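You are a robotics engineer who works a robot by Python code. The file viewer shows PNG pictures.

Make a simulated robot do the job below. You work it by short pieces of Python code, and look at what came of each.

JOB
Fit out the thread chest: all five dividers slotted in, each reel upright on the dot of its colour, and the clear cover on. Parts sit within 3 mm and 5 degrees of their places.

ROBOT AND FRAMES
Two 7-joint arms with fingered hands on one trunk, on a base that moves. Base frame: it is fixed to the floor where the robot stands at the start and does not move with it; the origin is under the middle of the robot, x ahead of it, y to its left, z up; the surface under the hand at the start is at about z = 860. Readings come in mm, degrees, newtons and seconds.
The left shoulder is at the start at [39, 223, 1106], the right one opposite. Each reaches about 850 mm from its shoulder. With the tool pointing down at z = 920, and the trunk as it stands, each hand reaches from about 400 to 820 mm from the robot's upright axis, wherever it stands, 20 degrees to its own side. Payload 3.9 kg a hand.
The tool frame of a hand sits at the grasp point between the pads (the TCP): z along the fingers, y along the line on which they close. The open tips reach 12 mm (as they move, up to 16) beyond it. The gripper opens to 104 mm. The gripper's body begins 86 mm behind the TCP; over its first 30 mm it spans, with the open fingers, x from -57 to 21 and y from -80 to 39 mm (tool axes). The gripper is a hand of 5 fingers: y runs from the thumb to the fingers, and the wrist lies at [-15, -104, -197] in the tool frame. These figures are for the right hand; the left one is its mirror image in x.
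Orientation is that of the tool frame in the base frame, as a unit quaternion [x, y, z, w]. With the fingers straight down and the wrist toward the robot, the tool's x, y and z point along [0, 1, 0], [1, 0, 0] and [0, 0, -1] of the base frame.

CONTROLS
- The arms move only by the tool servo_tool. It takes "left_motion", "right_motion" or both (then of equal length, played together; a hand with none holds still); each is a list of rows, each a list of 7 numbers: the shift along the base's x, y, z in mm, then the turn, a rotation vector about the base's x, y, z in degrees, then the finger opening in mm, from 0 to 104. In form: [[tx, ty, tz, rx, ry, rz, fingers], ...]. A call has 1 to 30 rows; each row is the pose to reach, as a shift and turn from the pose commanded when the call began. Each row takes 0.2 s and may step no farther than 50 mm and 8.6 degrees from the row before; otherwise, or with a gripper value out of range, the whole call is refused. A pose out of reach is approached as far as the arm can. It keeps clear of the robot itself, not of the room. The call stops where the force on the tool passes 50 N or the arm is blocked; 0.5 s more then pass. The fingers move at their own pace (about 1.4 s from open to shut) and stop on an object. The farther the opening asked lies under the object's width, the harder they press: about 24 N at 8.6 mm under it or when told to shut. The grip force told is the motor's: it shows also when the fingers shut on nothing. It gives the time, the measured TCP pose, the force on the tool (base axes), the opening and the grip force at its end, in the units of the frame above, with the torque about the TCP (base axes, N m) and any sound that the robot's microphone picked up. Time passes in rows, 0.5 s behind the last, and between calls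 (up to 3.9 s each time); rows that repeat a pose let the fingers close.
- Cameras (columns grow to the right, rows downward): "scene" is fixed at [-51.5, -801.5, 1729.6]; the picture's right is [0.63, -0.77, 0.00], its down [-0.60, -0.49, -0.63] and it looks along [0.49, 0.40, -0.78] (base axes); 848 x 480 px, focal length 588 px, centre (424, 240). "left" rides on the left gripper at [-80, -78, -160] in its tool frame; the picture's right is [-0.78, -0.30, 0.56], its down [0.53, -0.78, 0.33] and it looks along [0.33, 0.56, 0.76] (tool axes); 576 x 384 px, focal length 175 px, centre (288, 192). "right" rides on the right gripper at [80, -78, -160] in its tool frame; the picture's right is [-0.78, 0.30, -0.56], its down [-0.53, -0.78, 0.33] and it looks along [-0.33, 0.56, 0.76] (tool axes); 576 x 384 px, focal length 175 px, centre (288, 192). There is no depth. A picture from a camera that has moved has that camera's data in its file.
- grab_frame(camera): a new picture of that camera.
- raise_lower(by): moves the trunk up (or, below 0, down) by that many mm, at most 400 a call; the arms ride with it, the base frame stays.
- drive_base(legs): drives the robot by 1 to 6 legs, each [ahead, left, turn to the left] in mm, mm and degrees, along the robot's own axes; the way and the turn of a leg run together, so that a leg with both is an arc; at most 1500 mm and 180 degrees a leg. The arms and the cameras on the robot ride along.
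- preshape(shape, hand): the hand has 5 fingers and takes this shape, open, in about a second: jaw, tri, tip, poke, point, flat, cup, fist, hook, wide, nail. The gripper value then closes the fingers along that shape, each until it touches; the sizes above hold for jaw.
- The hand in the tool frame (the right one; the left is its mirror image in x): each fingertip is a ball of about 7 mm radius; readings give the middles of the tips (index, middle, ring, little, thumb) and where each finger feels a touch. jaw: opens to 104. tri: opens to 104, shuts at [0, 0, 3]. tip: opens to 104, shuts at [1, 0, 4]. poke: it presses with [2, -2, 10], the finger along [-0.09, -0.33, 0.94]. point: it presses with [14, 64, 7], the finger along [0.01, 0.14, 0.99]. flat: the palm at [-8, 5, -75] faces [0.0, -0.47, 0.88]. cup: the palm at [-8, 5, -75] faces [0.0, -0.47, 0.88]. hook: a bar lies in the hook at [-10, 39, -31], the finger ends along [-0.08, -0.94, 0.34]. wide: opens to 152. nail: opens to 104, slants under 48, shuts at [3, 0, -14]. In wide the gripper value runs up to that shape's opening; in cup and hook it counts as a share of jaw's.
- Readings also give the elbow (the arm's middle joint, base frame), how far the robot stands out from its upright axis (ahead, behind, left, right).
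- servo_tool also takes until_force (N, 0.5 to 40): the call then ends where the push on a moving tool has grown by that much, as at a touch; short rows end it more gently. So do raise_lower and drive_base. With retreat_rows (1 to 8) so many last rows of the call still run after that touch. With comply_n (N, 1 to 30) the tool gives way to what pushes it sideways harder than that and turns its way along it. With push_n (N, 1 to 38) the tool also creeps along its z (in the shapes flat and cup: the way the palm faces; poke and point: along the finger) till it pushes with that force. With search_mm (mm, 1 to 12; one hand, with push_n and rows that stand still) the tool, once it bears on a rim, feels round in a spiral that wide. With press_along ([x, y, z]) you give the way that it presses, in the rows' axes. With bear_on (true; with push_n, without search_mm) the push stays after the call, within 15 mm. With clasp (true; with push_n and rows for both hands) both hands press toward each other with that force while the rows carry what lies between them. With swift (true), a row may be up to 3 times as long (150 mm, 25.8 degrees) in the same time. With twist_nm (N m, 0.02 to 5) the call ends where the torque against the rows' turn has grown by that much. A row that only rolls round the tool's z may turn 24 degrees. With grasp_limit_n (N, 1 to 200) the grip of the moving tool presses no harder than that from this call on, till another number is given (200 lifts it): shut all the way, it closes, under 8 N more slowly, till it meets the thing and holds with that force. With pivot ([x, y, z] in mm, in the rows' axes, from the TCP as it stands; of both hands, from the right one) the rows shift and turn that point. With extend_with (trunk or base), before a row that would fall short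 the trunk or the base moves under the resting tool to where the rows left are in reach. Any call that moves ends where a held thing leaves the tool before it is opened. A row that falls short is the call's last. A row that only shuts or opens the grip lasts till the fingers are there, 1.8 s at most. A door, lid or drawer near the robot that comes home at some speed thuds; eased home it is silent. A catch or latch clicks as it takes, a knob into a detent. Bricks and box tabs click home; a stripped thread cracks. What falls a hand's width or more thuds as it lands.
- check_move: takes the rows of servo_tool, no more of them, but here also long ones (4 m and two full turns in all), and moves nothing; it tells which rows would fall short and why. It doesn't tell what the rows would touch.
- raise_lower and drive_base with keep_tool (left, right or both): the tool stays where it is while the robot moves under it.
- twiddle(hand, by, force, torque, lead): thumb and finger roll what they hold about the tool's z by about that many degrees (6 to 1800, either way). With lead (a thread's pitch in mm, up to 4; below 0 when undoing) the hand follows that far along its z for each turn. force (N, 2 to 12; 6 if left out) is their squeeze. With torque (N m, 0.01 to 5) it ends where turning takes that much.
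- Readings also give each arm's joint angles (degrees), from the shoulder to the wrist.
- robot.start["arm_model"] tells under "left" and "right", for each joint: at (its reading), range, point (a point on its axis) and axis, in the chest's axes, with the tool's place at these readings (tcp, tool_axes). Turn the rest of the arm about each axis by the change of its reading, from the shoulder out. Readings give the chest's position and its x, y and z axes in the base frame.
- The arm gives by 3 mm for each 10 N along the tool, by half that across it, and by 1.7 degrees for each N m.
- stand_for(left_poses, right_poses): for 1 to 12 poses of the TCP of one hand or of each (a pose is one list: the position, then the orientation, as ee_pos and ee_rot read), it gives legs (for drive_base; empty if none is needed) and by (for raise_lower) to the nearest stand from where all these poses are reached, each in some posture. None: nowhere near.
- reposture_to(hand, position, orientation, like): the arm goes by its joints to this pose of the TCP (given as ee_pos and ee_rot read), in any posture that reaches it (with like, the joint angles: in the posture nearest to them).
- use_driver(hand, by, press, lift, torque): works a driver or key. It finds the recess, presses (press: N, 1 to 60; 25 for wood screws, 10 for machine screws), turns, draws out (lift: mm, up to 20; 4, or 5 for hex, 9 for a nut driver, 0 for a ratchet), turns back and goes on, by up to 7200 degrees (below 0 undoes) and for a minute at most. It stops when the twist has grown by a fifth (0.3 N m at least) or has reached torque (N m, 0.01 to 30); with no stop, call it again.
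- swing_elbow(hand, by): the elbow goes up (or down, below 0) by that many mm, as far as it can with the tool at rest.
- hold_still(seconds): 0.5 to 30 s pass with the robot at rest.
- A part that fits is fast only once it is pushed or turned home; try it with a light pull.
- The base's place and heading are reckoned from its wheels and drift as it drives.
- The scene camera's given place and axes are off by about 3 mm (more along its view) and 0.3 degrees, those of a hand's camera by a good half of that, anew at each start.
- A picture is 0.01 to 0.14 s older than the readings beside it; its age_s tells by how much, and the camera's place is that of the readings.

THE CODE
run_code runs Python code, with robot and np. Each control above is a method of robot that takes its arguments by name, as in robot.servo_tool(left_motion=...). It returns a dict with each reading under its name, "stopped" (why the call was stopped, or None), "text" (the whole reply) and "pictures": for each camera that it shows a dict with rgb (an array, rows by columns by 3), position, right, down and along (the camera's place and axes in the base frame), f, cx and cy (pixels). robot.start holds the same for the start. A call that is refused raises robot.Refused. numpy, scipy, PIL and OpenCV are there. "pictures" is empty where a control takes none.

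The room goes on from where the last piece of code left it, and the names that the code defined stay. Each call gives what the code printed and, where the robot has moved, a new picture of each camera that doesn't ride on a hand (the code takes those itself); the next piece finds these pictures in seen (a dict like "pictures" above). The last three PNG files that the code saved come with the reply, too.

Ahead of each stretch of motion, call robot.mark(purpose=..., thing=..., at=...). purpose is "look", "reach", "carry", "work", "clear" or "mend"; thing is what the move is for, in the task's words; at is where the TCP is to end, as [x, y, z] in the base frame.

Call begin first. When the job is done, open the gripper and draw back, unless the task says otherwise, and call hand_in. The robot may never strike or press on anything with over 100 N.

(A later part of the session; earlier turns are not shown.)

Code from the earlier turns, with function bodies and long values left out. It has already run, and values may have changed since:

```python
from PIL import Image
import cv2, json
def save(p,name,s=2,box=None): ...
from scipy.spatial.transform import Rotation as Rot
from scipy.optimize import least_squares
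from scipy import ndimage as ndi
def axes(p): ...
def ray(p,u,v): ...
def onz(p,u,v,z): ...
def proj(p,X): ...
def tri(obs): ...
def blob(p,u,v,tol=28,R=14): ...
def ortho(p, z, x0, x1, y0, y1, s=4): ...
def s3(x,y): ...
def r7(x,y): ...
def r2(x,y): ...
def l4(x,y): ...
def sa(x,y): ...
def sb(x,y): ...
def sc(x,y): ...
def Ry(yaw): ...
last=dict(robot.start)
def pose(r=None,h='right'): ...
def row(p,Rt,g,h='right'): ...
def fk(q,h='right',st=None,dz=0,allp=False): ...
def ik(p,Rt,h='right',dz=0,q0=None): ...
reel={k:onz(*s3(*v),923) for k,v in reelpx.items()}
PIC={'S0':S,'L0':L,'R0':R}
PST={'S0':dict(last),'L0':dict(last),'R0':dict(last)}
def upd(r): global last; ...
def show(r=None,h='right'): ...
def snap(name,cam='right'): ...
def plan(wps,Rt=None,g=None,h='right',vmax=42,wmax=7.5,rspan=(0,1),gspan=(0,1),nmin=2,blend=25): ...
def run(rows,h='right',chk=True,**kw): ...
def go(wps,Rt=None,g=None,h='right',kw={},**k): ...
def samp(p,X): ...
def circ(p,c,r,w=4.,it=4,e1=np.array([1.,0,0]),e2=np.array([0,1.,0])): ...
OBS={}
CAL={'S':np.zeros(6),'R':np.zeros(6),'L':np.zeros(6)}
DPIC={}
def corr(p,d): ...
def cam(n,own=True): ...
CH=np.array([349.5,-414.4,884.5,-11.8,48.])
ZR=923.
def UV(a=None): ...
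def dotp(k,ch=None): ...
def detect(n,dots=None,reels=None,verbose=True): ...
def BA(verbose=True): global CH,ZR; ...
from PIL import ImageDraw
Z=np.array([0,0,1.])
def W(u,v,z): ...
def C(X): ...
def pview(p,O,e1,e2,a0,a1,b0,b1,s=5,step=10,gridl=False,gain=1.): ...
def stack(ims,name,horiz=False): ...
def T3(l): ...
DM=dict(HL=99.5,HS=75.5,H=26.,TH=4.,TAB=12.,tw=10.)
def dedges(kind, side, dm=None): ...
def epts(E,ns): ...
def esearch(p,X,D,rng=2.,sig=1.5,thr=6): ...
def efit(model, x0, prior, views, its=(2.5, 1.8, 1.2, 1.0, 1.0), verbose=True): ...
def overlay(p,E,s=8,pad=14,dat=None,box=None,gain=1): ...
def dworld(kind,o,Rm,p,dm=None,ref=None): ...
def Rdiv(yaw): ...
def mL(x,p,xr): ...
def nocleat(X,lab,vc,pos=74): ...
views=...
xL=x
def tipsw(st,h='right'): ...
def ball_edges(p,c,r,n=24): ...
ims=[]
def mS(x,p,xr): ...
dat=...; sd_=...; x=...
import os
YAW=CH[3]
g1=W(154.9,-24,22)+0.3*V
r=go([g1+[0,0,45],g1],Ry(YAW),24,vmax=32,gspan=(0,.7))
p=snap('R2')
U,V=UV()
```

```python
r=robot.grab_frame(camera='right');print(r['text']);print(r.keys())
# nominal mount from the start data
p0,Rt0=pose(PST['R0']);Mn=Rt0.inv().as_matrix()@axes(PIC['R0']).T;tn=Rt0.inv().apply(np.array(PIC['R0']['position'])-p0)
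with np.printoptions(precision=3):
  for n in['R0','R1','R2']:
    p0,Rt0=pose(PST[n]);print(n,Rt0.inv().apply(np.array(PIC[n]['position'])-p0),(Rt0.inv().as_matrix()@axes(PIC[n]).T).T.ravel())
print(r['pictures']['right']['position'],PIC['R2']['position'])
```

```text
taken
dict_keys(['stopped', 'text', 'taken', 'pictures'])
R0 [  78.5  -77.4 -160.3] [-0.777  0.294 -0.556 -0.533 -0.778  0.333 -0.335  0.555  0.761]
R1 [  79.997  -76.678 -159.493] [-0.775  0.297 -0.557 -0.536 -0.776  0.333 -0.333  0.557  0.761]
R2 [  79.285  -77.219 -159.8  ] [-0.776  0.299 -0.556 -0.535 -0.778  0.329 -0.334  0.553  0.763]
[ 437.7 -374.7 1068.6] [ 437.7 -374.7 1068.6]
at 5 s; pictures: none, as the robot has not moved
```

```python
PS=np.array([.6,.6,.6,.13,.13,.13])
def BA(verbose=True):
    global CH,ZR,U,V,YAW
    names=sorted({n for n,_ in OBS if n[0]!='S'});rk=list(reel)
    def unpack(x):
        return dict(S=x[:6],R=x[6:12],L=x[12:18]),x[18:23],x[23],x[24:48].reshape(12,2),dict(zip(names,x[48:].reshape(-1,6)))
    by={}
    for (n,k),o in OBS.items(): by.setdefault(n,[]).append((k,o))
    r0=np.array([reel[k][:2] for k in rk])
    def f(x,det=False):
        c,ch,zr,rp,dp=unpack(x);res=[];D={}
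        for n,l in by.items():
            p=corr(PIC[n],c[n[0]]+dp.get(n,0))
            X=np.array([dotp(k[1:],ch) if k[0]=='d' else np.r_[rp[rk.index(k[1:])],zr] for k,o in l]);O=np.array([o for k,o in l])
            e=proj(p,X)-O[:,:2];D[n]=np.sqrt((e**2).mean());res.append((e/O[:,2:]).ravel())
        if det:return D
        res+=[c['S']/[3,3,5,.3,.3,.3],c['R']/[1.0,1.0,2,.18,.18,.18],c['L']/[1.7,1.7,2.5,.18,.18,.18],(rp-r0).ravel()/100,[(ch[4]-48)/.005]]
        res+=[d/PS for d in dp.values()]
        return np.concatenate(res)
    x0=np.r_[CAL['S'],CAL['R'],CAL['L'],CH,ZR,r0.ravel(),np.concatenate([DPIC.get(n,np.zeros(6)) for n in names])]
    s=least_squares(f,x0,loss='soft_l1',f_scale=2)
    c,ch,zr,rp,dp=unpack(s.x);CAL.update(c);CH=ch.copy();ZR=zr;DPIC.update(dp)
    for k,v in zip(rk,rp):reel[k]=np.r_[v,zr]
    U,V=UV();YAW=CH[3]
    with np.printoptions(precision=2):
        print('cal',CAL,'\nCH',CH,'ZR',round(ZR,2))
        if verbose:
            print({n:round(float(v),2) for n,v in f(s.x,True).items()});print(dp)
def mount():
    ns=[n for n in PIC if n[0]=='R'];t=[];Rs=[]
    for n in ns:
        p0,Rt0=pose(PST[n]);t.append(Rt0.inv().apply(np.array(PIC[n]['position'])-p0));Rs.append(Rt0.inv().as_matrix()@axes(PIC[n]).T)
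    return np.mean(t,0),Rot.from_matrix(Rs).mean()
tn=np.array([80.,-78,-160]);Mn=mount()[1]
def tool(n,own=True):
    p=corr(PIC[n],DPIC.get(n,np.zeros(6))) if own else PIC[n]
    Rt=Rot.from_matrix(axes(p).T)*Mn.inv();return np.array(p['position'])-Rt.apply(tn),Rt
def ypr(Rt):
    M=Rt.as_matrix();return np.round([np.degrees(np.arctan2(M[1,1],M[0,1]))-CH[3],np.degrees(M[:,2]@U),np.degrees(M[:,2]@V)],2).tolist()
BA()
views=[(cam('S0'),lambda X,q,l:nocleat(X,l,0)&(q[:,0]<502)|(nocleat(X,l,0)&(C(X)[:,0]>190))),
       (cam('R1'),lambda X,q,l:nocleat(X,l,0)&((q[:,0]<276)|(C(X)[:,0]<190))),
       (cam('R2'),lambda X,q,l:nocleat(X,l,0)&((q[:,0]<276))),
       (cam('L0'),lambda X,q,l:nocleat(X,l,0))]
x,sd_,dat=efit(mL,xL,[3,3,1,3,3,1,3,2,2,1,2,2],views);xL=x
with np.printoptions(precision=2):print(x,sd_,sep='\n')
for n in['R0','R1','R2']:print(n,C(pose(PST[n])[0]),ypr(pose(PST[n])[1]),C(tool(n,False)[0]),ypr(tool(n,False)[1]),C(tool(n)[0]),ypr(tool(n)[1]))
p=cam('R2');tp,tR=tool('R2');tw_=tp+tR.apply(np.array(last['right_fingertips']));print(C(tw_))
overlay(p,mL(x,p,x)+sum([ball_edges(p,tw_[i],7) for i in(0,1,4)],[]),8,dat=dat[2]).save('a.png')
```

```text
cal {'S': array([ 0.48,  0.63, -1.3 ,  0.09,  0.08,  0.18]), 'R': array([-0.04, -0.65,  1.42, -0.05,  0.07, -0.02]), 'L': array([ 0.21,  1.39, -2.58, -0.09,  0.08,  0.01])} 
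CH [ 350.49 -415.18  885.47  -11.91   48.  ] ZR 923.36
{'S0': 0.03, 'R0': 0.06, 'R1': 0.04, 'L0': 0.02, 'R2': 0.02, 'S2': 0.03}
{'L0': array([ 0.03,  0.16, -0.13, -0.04,  0.04,  0.  ]), 'R0': array([-0.04, -0.04, -0.26,  0.03, -0.03, -0.11]), 'R1': array([-0.11,  0.47, -0.17, -0.13,  0.01, -0.01]), 'R2': array([ 0.14, -0.73,  0.61,  0.07,  0.06,  0.11])}
n [250, 234, 228, 143] medres px [0.05, 0.03, 0.05, 0.1]
[154.69   0.08  -0.02 214.51  -0.     0.02 -12.21  98.88  28.15   4.    11.87   9.05]
[0.09 0.14 0.03 0.13 0.13 0.04 0.24 0.12 0.16 0.04 0.11 0.27]
R0 [-59.5  32.1 252.2] [11.91, 0.0, 0.0] [-58.5  30.7 252.6] [11.79, 0.08, 0.05] [-58.6  30.9 252.8] [11.9, 0.06, 0.01]
R1 [110.4 -16.4 139.7] [0.14, 0.16, 0.02] [112.1 -16.3 139.4] [0.25, 0.25, 0.0] [111.2 -16.6 139.2] [0.18, 0.15, -0.05]
R2 [154.  -21.9  23.3] [-0.18, 0.0, 0.0] [154.2 -22.7  22.9] [-0.17, -0.18, -0.02] [155.4 -22.6  22.9] [-0.23, -0.06, 0.02]
[[174.9 -14.5  19.4]
 [174.4 -31.7  19.1]
 [148.  -47.5  77.7]
 [147.4 -58.9  83.4]
 [135.2 -22.   19.8]]
at 5 s; pictures: a.png
```

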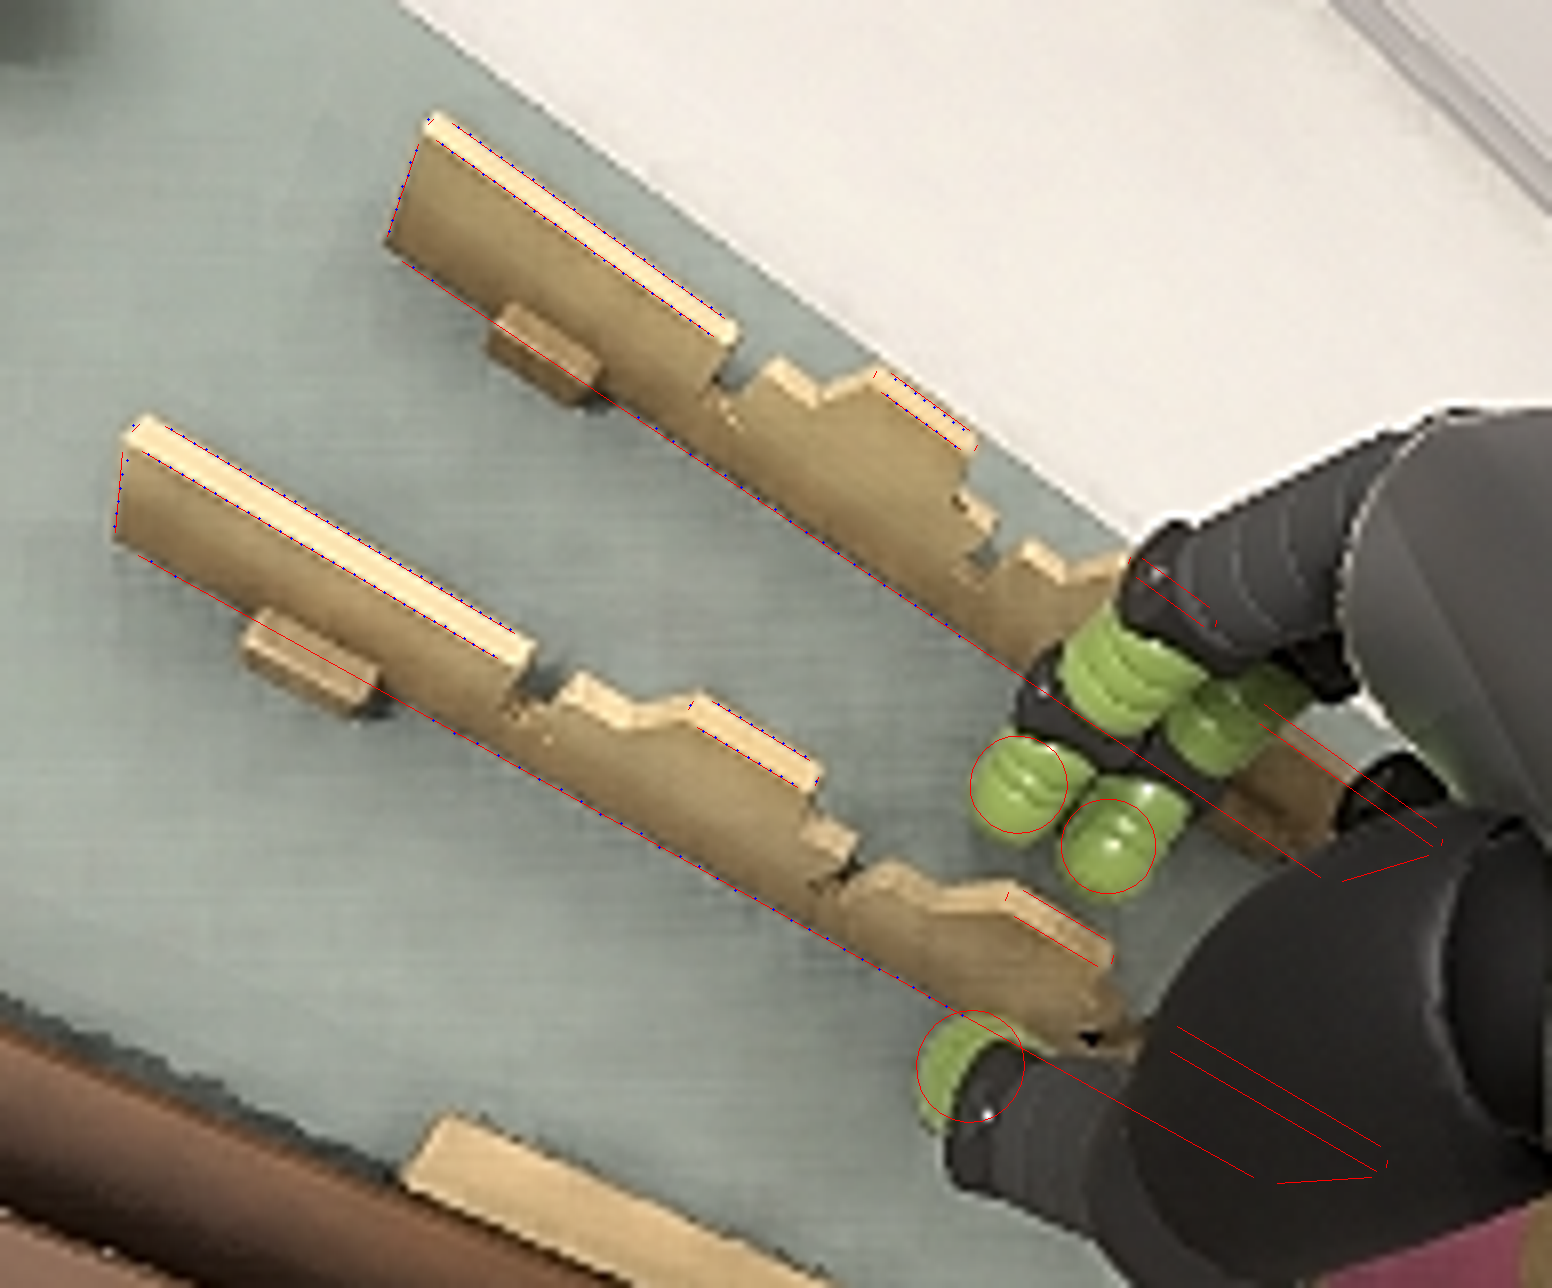

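```python
d=-0.2*U-0.9*V-1*Z
r=run([[*d,0,0,0.2,12],[*d,0,0,0.2,0],[*d,0,0,0.2,0]])
print(r['right_fingertips'])
p=snap('R3');snap('S3','scene');snap('L3','left')
def pnp(n,extra=None,verbose=True):
    # own correction of one hand picture against the fixed world model
    for it in range(2):
        for k in [k for k in OBS if k[0]==n]: del OBS[k]
        detect(n,verbose=verbose and it==1,**(extra or {}))
        l=[(k[1],o) for k,o in OBS.items() if k[0]==n]
        if not l: return
        X=np.array([dotp(k[1:]) if k[0]=='d' else reel[k[1:]] for k,o in l]);O=np.array([o for k,o in l])
        f=lambda d:np.r_[((proj(corr(PIC[n],CAL[n[0]]+d),X)-O[:,:2])/O[:,2:]).ravel(),d/PS]
        s=least_squares(f,np.zeros(6),loss='soft_l1',f_scale=2);DPIC[n]=s.x
    if verbose:
        with np.printoptions(precision=2):print('d',s.x,'rms',np.sqrt(((proj(cam(n),X)-O[:,:2])**2).mean()).round(3),'tool',C(tool(n)[0]),ypr(tool(n)[1]))
pnp('R3')
p=cam('R3');tp,tR=tool('R3');tw_=tp+tR.apply(np.array(last['right_fingertips']));print(C(tw_))
overlay(p,mL(xL,p,xL)+sum([ball_edges(p,tw_[i],7) for i in(0,1,4)],[]),7).save('a.png')
```

```text
t=7.1 stop=None p=[ 498.4 -470.1  907.2] yaw=-11.61 tilt=(-0.07,0.09) F=[1.1, -0.1, 0.1] T=[-0.04, -0.04, 0.04] w=0.0 gf=23.6 q=[45.8, 77.9, -32.0, 102.6, 63.4, -68.7, 32.6]
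   | right_mean force: [0.48, -0.16, 0.49]
   | right_touch: [[6.9, 2.3, 4.1], [-6.4, 2.2, 3.9], -, -, [0.7, -1.9, 2.4]]
   | right joints allow a turn about the tool's z of: [170.0, -120.0]
[[7.2, 5.8, 2.8], [-7.3, 4.9, 4.6], [-25.3, -6.9, -58.8], [-35.8, -8.2, -64.1], [-0.4, -6.7, 2.1]]
R3 ['dred', 'dorange', 'dyellow', 'dgreen', 'rgreen']
d [-0.68 -1.31 -1.18 -0.07 -0.08  0.05] rms 0.072 tool [155.72 -23.84  21.71] [0.28, -0.03, 0.1]
[[161.5 -16.6  18.9]
 [160.7 -31.1  17.1]
 [149.  -49.3  80.5]
 [147.7 -59.8  85.8]
 [149.  -24.3  19.6]]
at 7 s; pictures: scene, a.png
```

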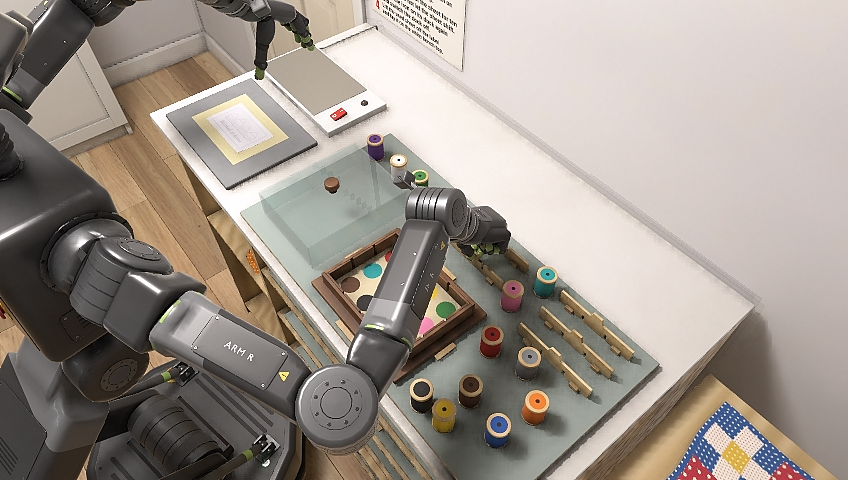

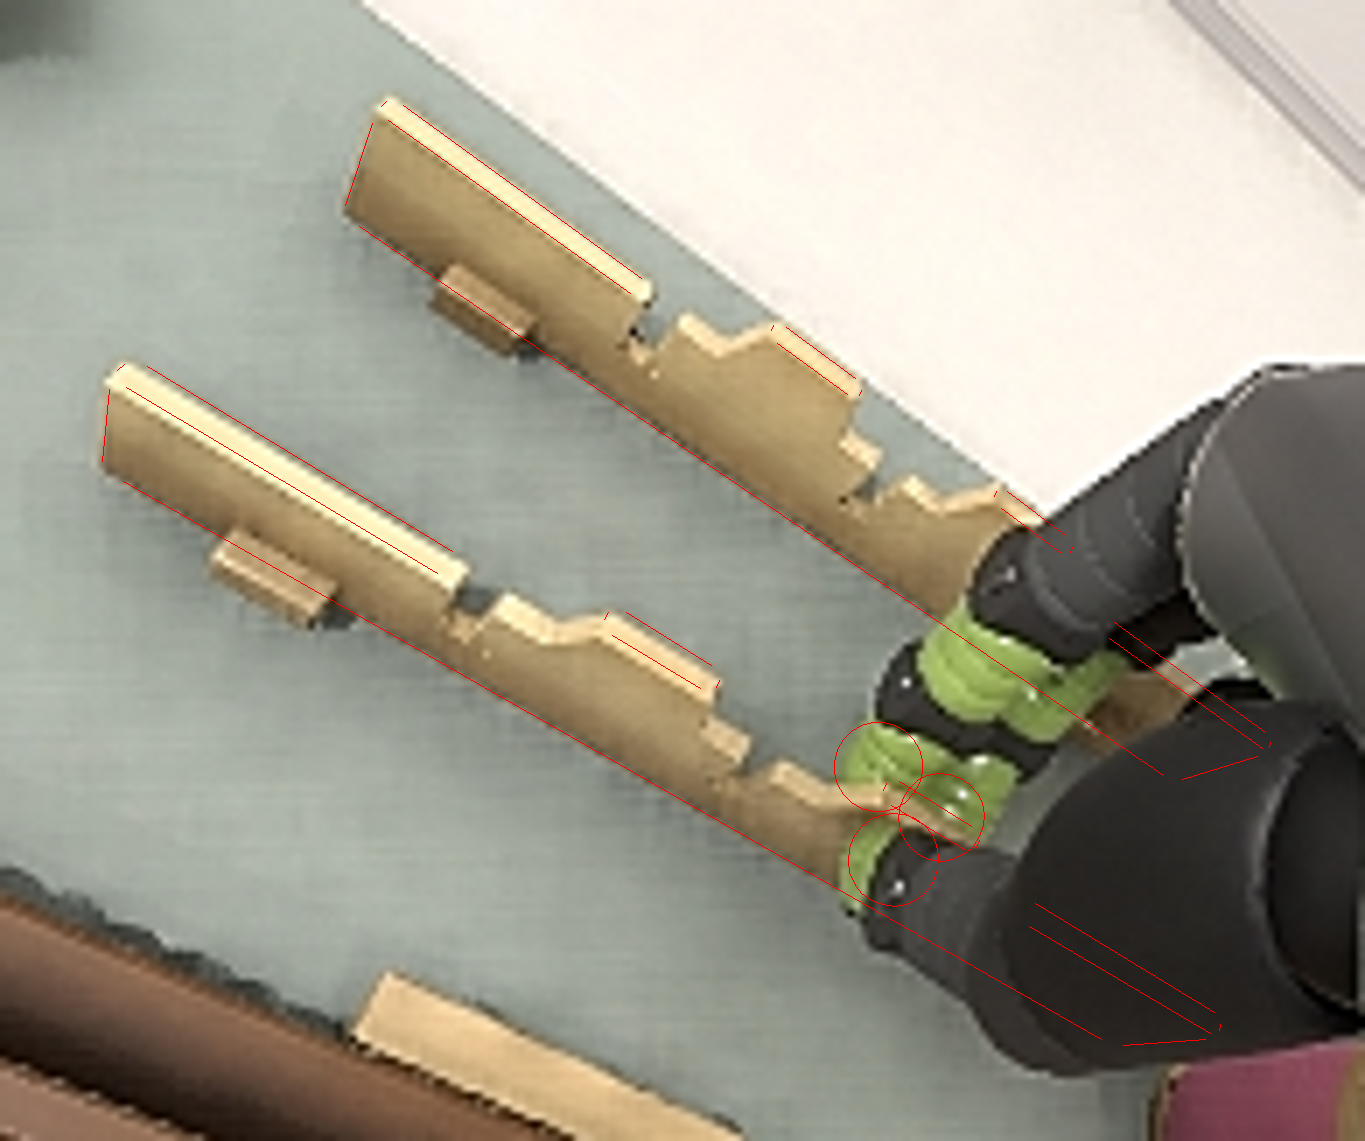

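```python
robot.mark(purpose='carry',thing='first long divider',at=W(-24,-24,34).round().tolist())
p0,Rc=pose()
r=run([[0,0,4,0,0,0,0],[0,0,14,0,0,0,0],[0,0,32,0,0,0,0],[*(-4*U+50*Z),0,0,0,0],[*(-10*U+58*Z),0,0,0,0]])
print(r['right_fingertips'])
p=snap('R4');snap('S4','scene');snap('L4','left');pnp('R4');DPIC['L4']=DPIC['L0']
def held(n,x,pt=np.array([-24,0,33.9])):
    # x: shift of the grip point along tool x,y,z and turns about them (deg); returns origin and axes of the divider in the base frame
    tp,tR=tool(n);Rm=(tR*Rot.from_rotvec(np.radians(x[3:6]))).as_matrix()@np.diag([1.,-1,-1])
    return tp+tR.apply(x[:3])-Rm@pt,Rm
E=lambda p:dworld('L',*held('R4',np.array([0,-.7,0,0,0,0])),p)
stack([overlay(cam(n),E(cam(n)),s) for n,s in[('R4',5)]],'a.png')
stack([overlay(cam(n),E(cam(n)),s) for n,s in[('S4',8),('L4',4)]],'b.png',True)
```

```text
t=8.6 stop=None p=[ 486.3 -468.5  964.4] yaw=-11.61 tilt=(-0.07,0.09) F=[-0.1, 0.3, -0.1] T=[-0.01, 0.0, 0.02] w=0.0 gf=23.5 q=[52.0, 78.3, -28.8, 104.1, 67.0, -77.6, 31.1]
   | right_touch: [[4.9, 1.7, 3.1], [-7.6, 0.2, 4.4], -, -, [-1.1, -1.4, 2.7]]
   | right joints allow a turn about the tool's z of: [160.0, -110.0]
[[3.1, 6.3, 3.3], [-8.8, 4.9, 4.3], [-25.0, -5.1, -66.2], [-37.9, -5.0, -70.8], [-0.4, -6.7, 2.1]]
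R4 ['dred', 'dorange', 'dyellow', 'dgreen', 'dteal', 'dblue', 'dpurple', 'rwhite', 'rgreen', 'rred', 'rgrey']
d [ 0.01  0.18  0.62 -0.04  0.12  0.02] rms 0.033 tool [144.6  -23.65  78.75] [0.26, -0.0, 0.03]
at 9 s; pictures: scene, a.png
```

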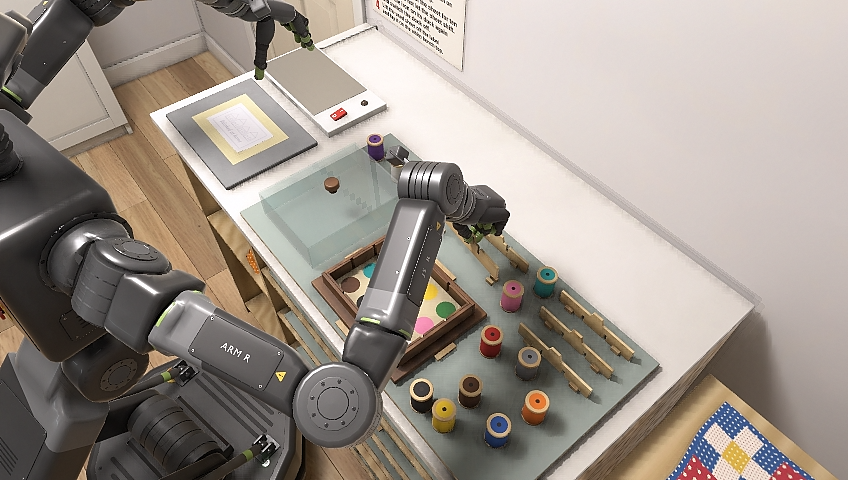

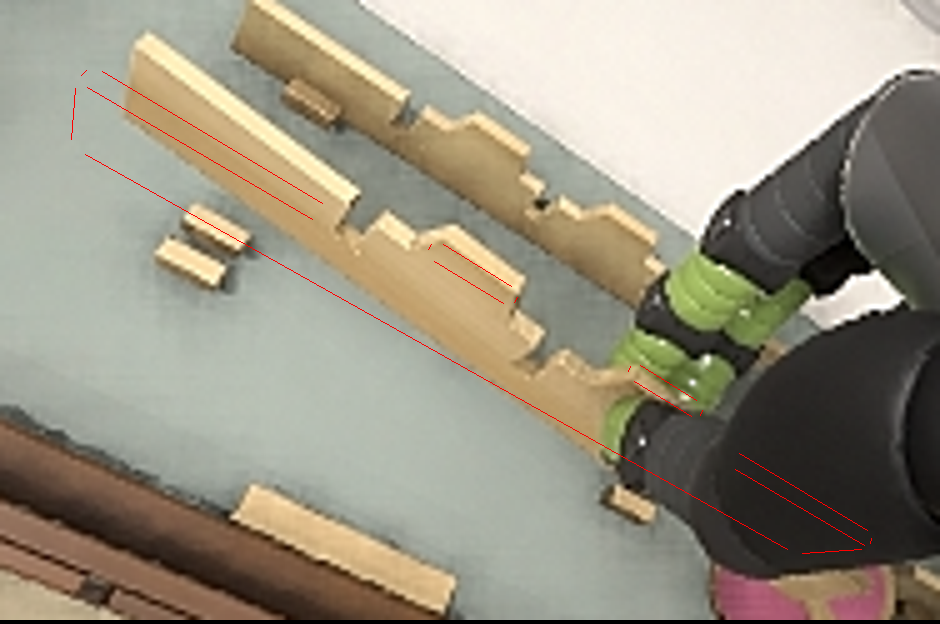

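```python
print(Image.open('b.png').size if os.path.exists('b.png') else 'none')
# start from hand-picked corners in R4
p=cam('R4');Ee=E(p);Q=np.array([proj(p,np.array(e[i],float)) for e in Ee for i in(0,1)]);bx=np.array([int(Q[:,0].min()-14),int(Q[:,1].min()-14)])
px=np.array([(146,38),(124,113),(353,192),(447,232),(518,283),(667,372)])/5+bx
Xo=np.array([[99,0,28],[99,2,0],[51,0,28],[33,0,40],[15,0,40],[-15,0,40.]])
def f(x):
    o,Rm=held('R4',x);return np.r_[(proj(p,o+Xo@Rm.T)-px).ravel()[:10],(x-[0,0,0,0,0,0])/[2,1,1,15,5,15]]
x0=least_squares(f,np.zeros(6)).x;print(x0,f(x0))
def mH(n,kind='L',pt=np.array([-24,0,33.9])):
    return lambda x,p,xr:dworld(kind,*held(n,x,pt),p,ref=held(n,xr,pt))
views=[(cam('R4'),lambda X,q,l:q[:,0]<272)]
x,sd_,dat=efit(mH('R4'),x0,[2,1,1,10,5,10],views)
with np.printoptions(precision=2):print(x,sd_,sep='\n')
m=mH('R4');xh=x
overlay(p,m(x,p,x),6,dat=dat[0]).save('a.png')
stack([overlay(cam('S4'),m(x,cam('S4'),x),8),overlay(cam('L4'),m(x,cam('L4'),x),6,box=(480,40,576,160))],'b.png',True)
```

```text
(2736, 848)
[-0.4 -0.5  0.4  0.5 -2.1  6.7] [-0.8  0.   0.4 -0.1  0.4  0.5  0.  -0.9  0.4 -0.2 -0.2 -0.5  0.4  0.  -0.4  0.4]
n [131] medres px [0.1]
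[-0.24 -2.57 -0.7   2.47 -2.32  7.71]
[0.42 0.98 1.92 0.32 0.67 0.35]
at 9 s; pictures: a.png, b.png
```

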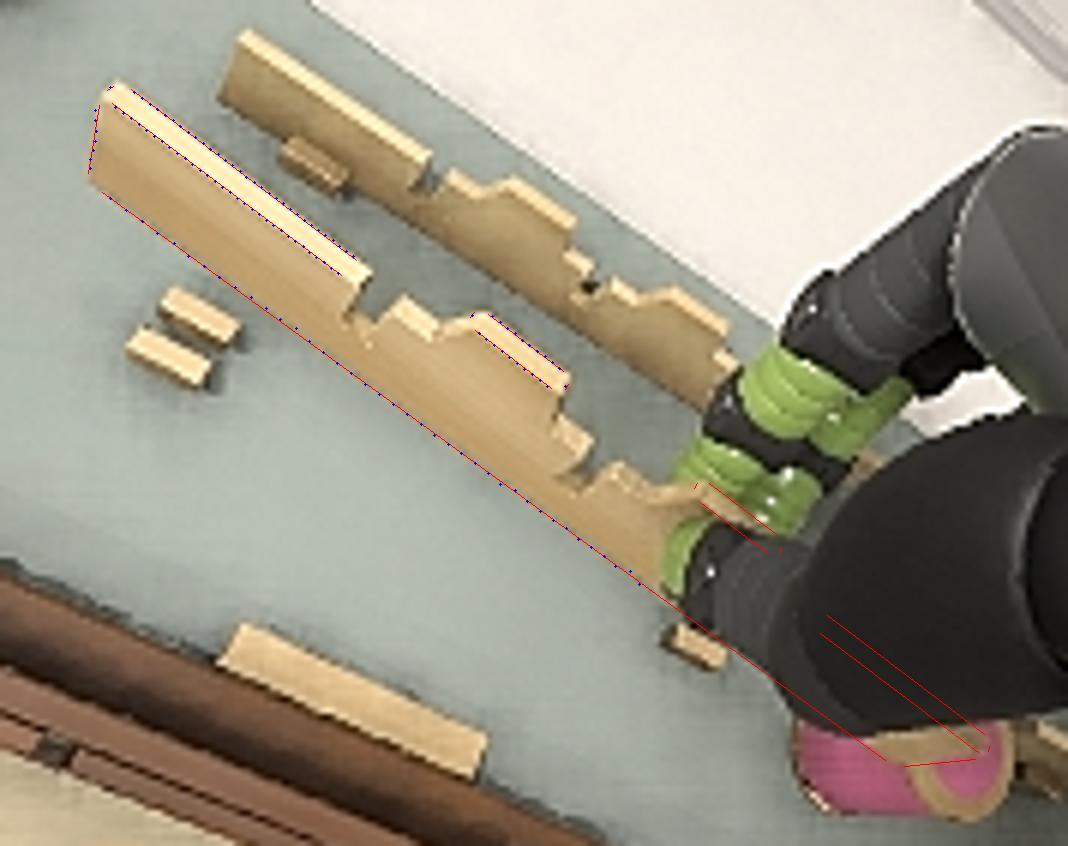

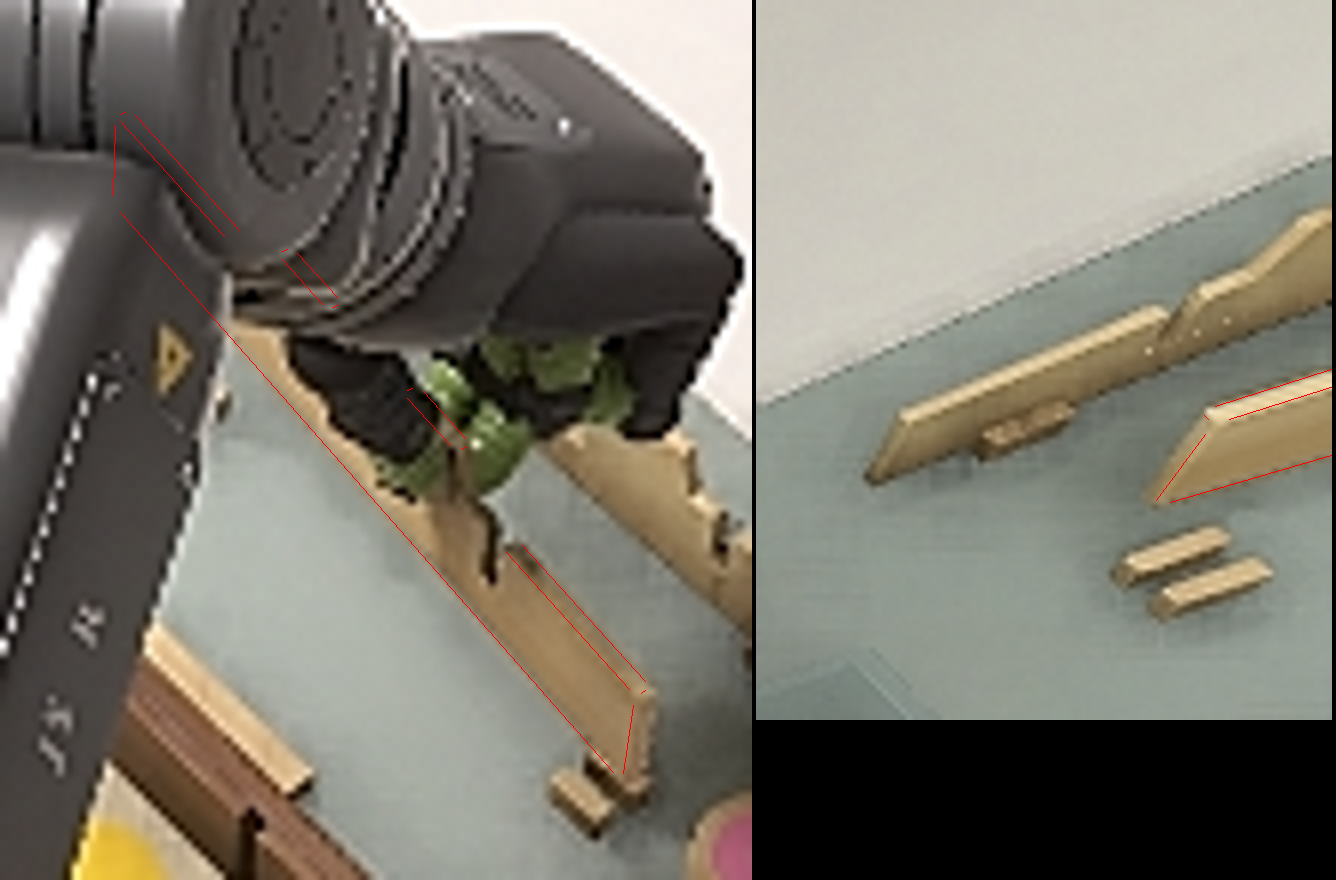

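```python
views=[(cam('R4'),lambda X,q,l:q[:,0]<272),(cam('S4'),lambda X,q,l:(q[:,1]>247)|((l=='bot')&(q[:,1]>228))),(cam('L4'),None)]
x,sd_,dat=efit(mH('R4'),xh,[2,2,2,10,5,10],views)
with np.printoptions(precision=2):print(x,sd_,sep='\n')
xh=x
overlay(p,m(x,p,x),6,dat=dat[0]).save('a.png')
stack([overlay(cam('S4'),m(x,cam('S4'),x),8,dat=dat[1]),overlay(cam('L4'),m(x,cam('L4'),x),6,box=(480,40,576,160),dat=dat[2])],'b.png',True)
p2=snap('R4b');print(np.abs(np.asarray(p2['rgb']).astype(float)-np.asarray(PIC['R4']['rgb']))[150:250,160:270].mean(),p2['position'],PIC['R4']['position']);del PIC['R4b']
```

```text
n [132, 74, 36] medres px [0.1, 0.15, 0.2]
[-0.95 -2.87 -1.25  2.2  -1.85  7.37]
[0.13 0.23 0.45 0.22 0.21 0.11]
5.126030303030303 [ 426.7 -373.8 1124.8] [ 426.7 -373.8 1124.8]
at 9 s; pictures: a.png, b.png
```

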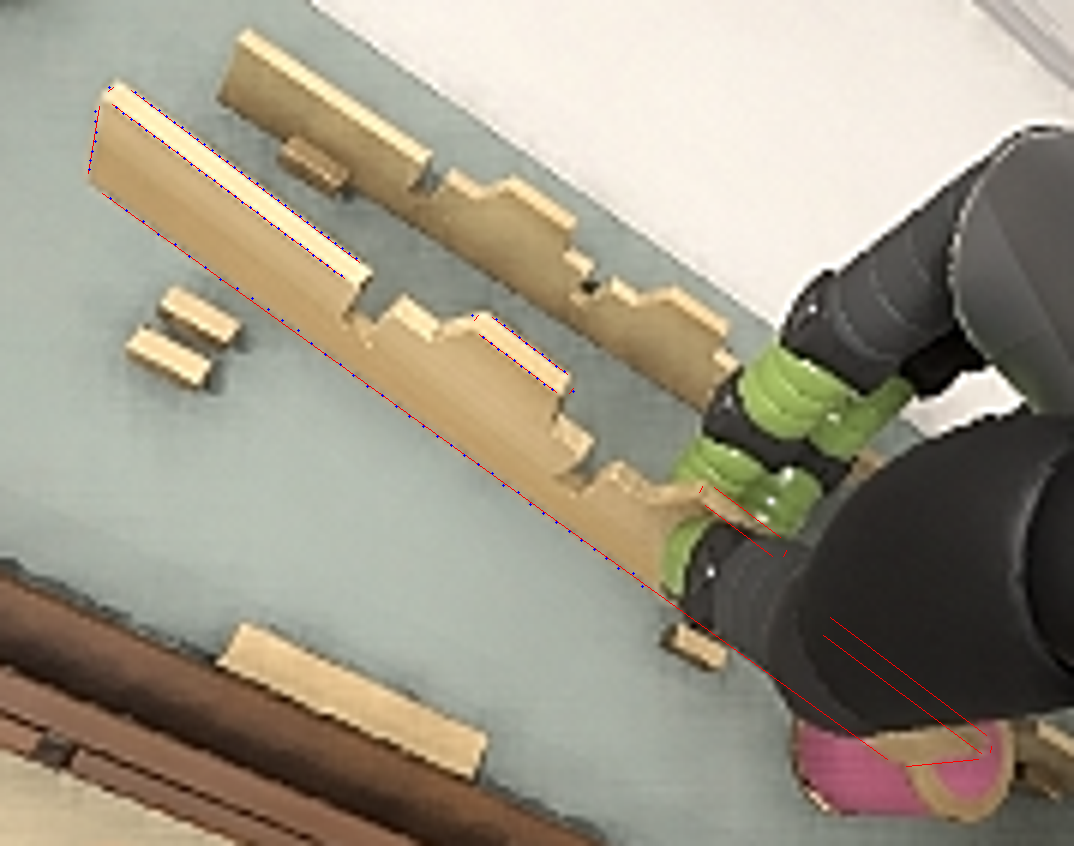

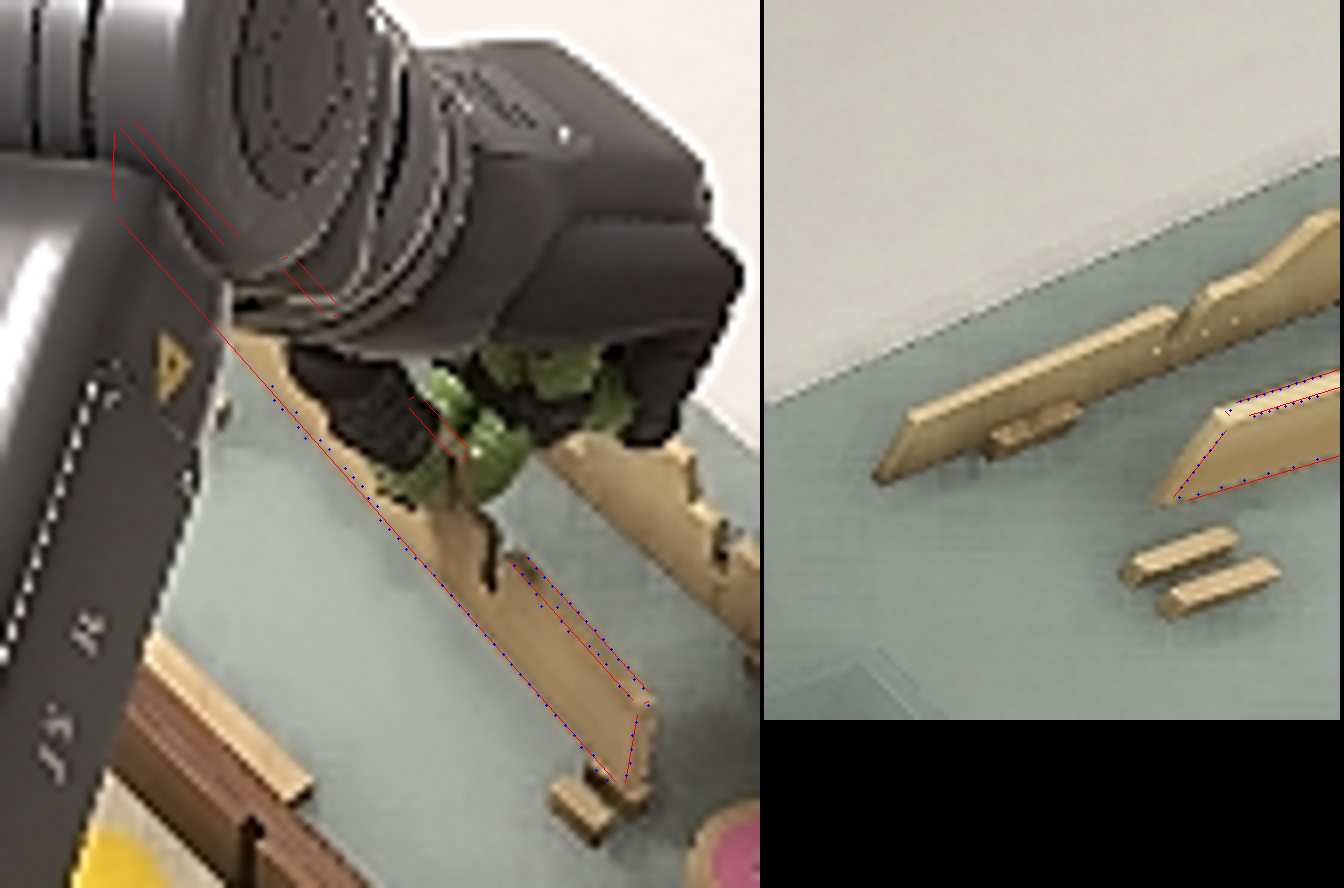

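```python
def delta_for(n,x,pt,o_des,R_des):
    tp,tR=tool(n)
    tRd=Rot.from_matrix(R_des@np.diag([1.,-1,-1]))*Rot.from_rotvec(np.radians(x[3:6])).inv()
    tpd=o_des+R_des@pt-tRd.apply(x[:3])
    return tpd-tp,tRd*tR.inv()
def gorel(dwps,dR=None,g=None,**k):
    p0,Rc=pose();return go([p0+np.array(d) for d in dwps],(dR*Rc) if dR is not None else Rc,g,**k)
ptL=np.array([-24,0,33.9])
d,dR=delta_for('R4',xh,ptL,W(-24,0,33.5),Rdiv(0));print(d,np.degrees(dR.as_rotvec()))
r=gorel([d*[.93,.93,0]+[0,0,2],d],dR,vmax=36,rspan=(0,.8),blend=12)
print(r['right_fingertips'])
p=snap('R5');snap('S5','scene');pnp('R5');p=cam('R5')
m=mH('R5')
x,sd_,dat=efit(m,xh,[.4,.4,.4,1,1,1],[(p,lambda X,q,l:q[:,0]<272)])
with np.printoptions(precision=2):print(x,sd_,sep='\n')
def report(n,x,pt,HL):
    o,Rm=held(n,x,pt)
    with np.printoptions(precision=2):print('bottom ends',C(o+Rm@[HL,0,0]),C(o+Rm@[-HL,0,0]),'top mid',C(o+Rm@[0,0,28]))
report('R5',x,ptL,99);report('R5',xh,ptL,99)
def rim():
    E=[];z=27.4
    for s in(-1,1):
        for c in(-24,24):
            a=[(c-2.6,96),(c-2.6,100),(c+2.6,100),(c+2.6,96)]
            E+=[(W(a[i][0],s*a[i][1],z),W(a[i+1][0],s*a[i+1][1],z),'r',1) for i in range(3)]
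        for c in(-48,0,48):
            a=[(72,c-2.6),(76,c-2.6),(76,c+2.6),(72,c+2.6)]
            E+=[(W(s*a[i][0],a[i][1],z),W(s*a[i+1][0],a[i+1][1],z),'r',1) for i in range(3)]
    return E
overlay(p,m(x,p,x)+rim(),6,dat=dat[0],box=(130,120,340,300)).save('a.png');x5=x
overlay(cam('S5'),m(x,cam('S5'),x)+rim(),6).save('b.png')
```

```text
[-162.1   35.2  -12.5] [ 1.3 -2.5  7.1]
t=11.2 stop=None p=[ 326.1 -432.8  954.7] yaw=-4.73 tilt=(2.40,1.28) F=[1.2, -0.7, 0.4] T=[-0.01, 0.02, -0.02] w=0.0 gf=23.9 q=[52.0, 123.5, -53.0, 134.6, 85.0, -37.4, 33.9]
   | right_touch: [[9.3, 1.9, 2.4], [-9.9, 1.9, 4.1], -, -, [-2.4, -2.1, 3.1]]
   | right joints allow a turn about the tool's z of: [70.0, -140.0]
[[10.2, 6.0, 3.0], [-10.3, 5.8, 4.6], [-25.5, -4.3, -66.5], [-37.9, -5.0, -70.8], [-2.5, -7.2, 0.9]]
R5 ['dred', 'dorange', 'dbrown', 'dblack', 'dgrey', 'rwhite', 'rgreen', 'ryellow', 'rblack']
d [-0.09 -0.35 -0.42  0.01 -0.05  0.  ] rms 0.054 tool [-20.81 -22.8   68.14] [7.07, 2.14, 1.84]
n [93] medres px [0.25]
[-0.85 -5.09 -1.22  1.25 -1.11  8.58]
[0.38 0.31 0.4  0.36 0.42 0.24]
bottom ends [-22.05  99.04  36.72] [-27.18 -98.88  34.32] top mid [-25.08  -0.25  63.51]
bottom ends [-22.95  98.78  35.04] [-23.92 -99.22  35.53] top mid [-23.46  -0.15  63.28]
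at 11 s; pictures: scene, a.png, b.png
```

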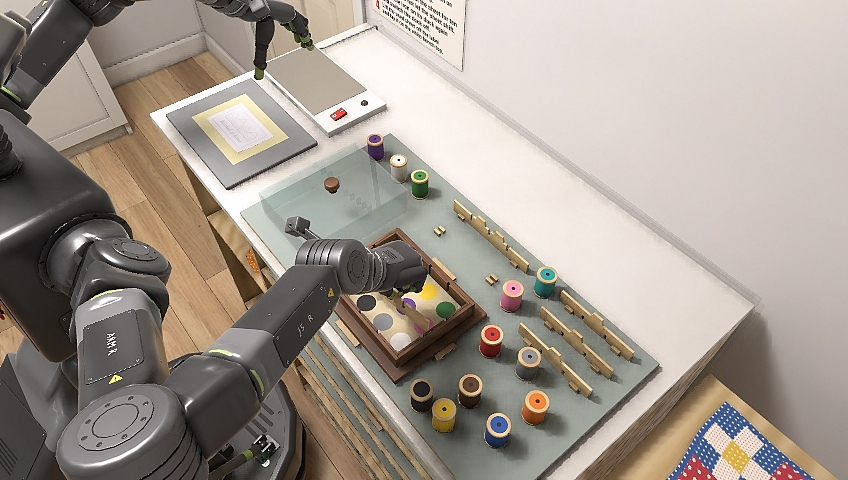

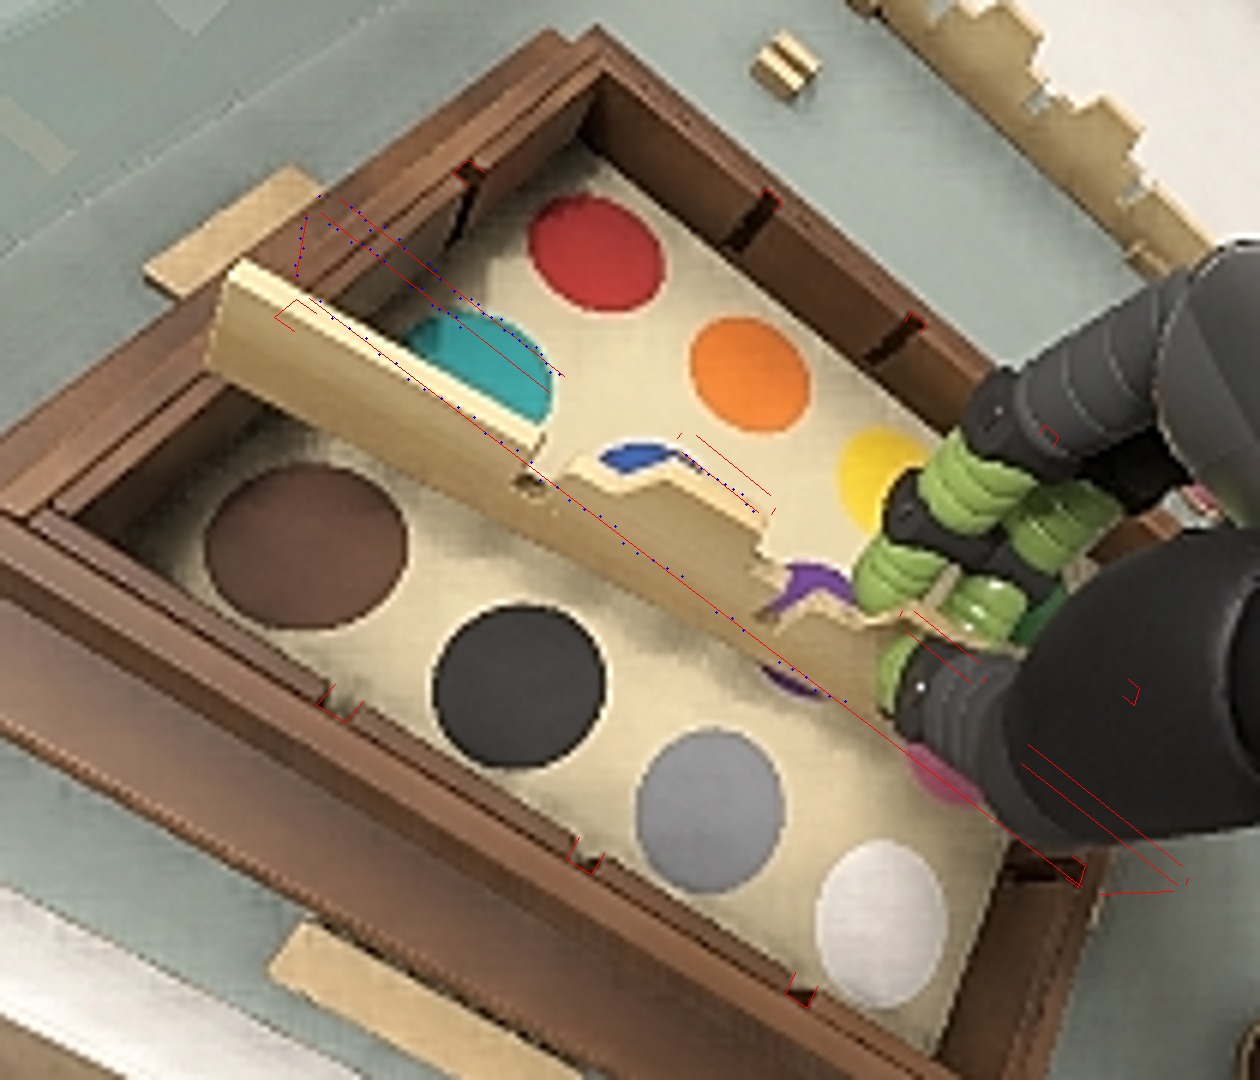

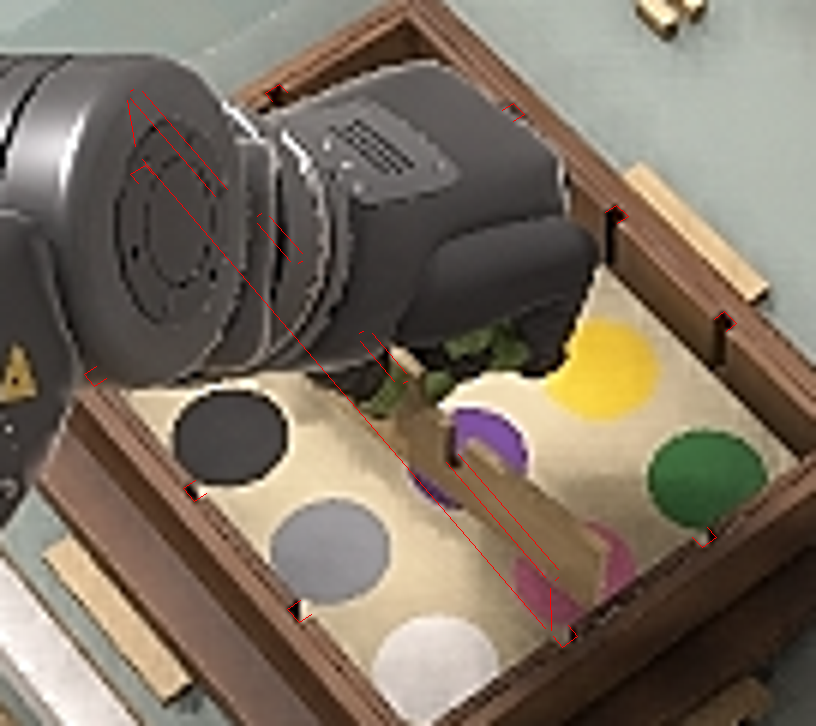

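```python
def init_from(n,px,Xo,pt,x0=np.zeros(6)):
    p=cam(n)
    def f(x):
        o,Rm=held(n,x,pt);return np.r_[(proj(p,o+np.array(Xo,float)@Rm.T)-px).ravel(),(x-x0)/[2,1,1,15,5,15]]
    return least_squares(f,x0).x
px=np.array([(238,265),(207,360),(541,436),(672,470),(760,519)])/6+[130,120]
x0=init_from('R5',px,[[99,0,28],[99,2,0],[51,0,28],[33,0,40],[15,0,40]],ptL);print(x0)
views=[(cam('R5'),lambda X,q,l:q[:,0]<272),(cam('S5'),lambda X,q,l:(q[:,1]>300))]
x,sd_,dat=efit(m,x0,[2,2,2,10,5,10],views[:1])
with np.printoptions(precision=2):print(x,sd_,sep='\n')
x,sd_,dat=efit(m,x,[2,2,2,10,5,10],views)
with np.printoptions(precision=2):print(x,sd_,sep='\n')
report('R5',x,ptL,99);x5=x
overlay(p,m(x,p,x)+rim(),6,dat=dat[0],box=(130,120,340,300)).save('a.png')
overlay(cam('S5'),m(x,cam('S5'),x)+rim(),12,dat=dat[1],box=(375,275,455,345)).save('b.png')
```

```text
[-1.3 -0.4  0.3  4.4  0.6 -1.9]
n [141] medres px [0.1]
[-2.5  -2.82 -2.22  7.07  1.18 -1.65]
[0.32 0.79 1.77 0.33 0.62 0.32]
n [141, 63] medres px [0.1, 0.1]
[-2.62 -2.14 -1.12  7.3   1.69 -2.02]
[0.32 0.44 1.02 0.3  0.28 0.13]
bottom ends [-45.25  97.02  42.44] [-13.94 -98.16  31.06] top mid [-26.99  -1.78  64.61]
at 11 s; pictures: a.png, b.png
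```

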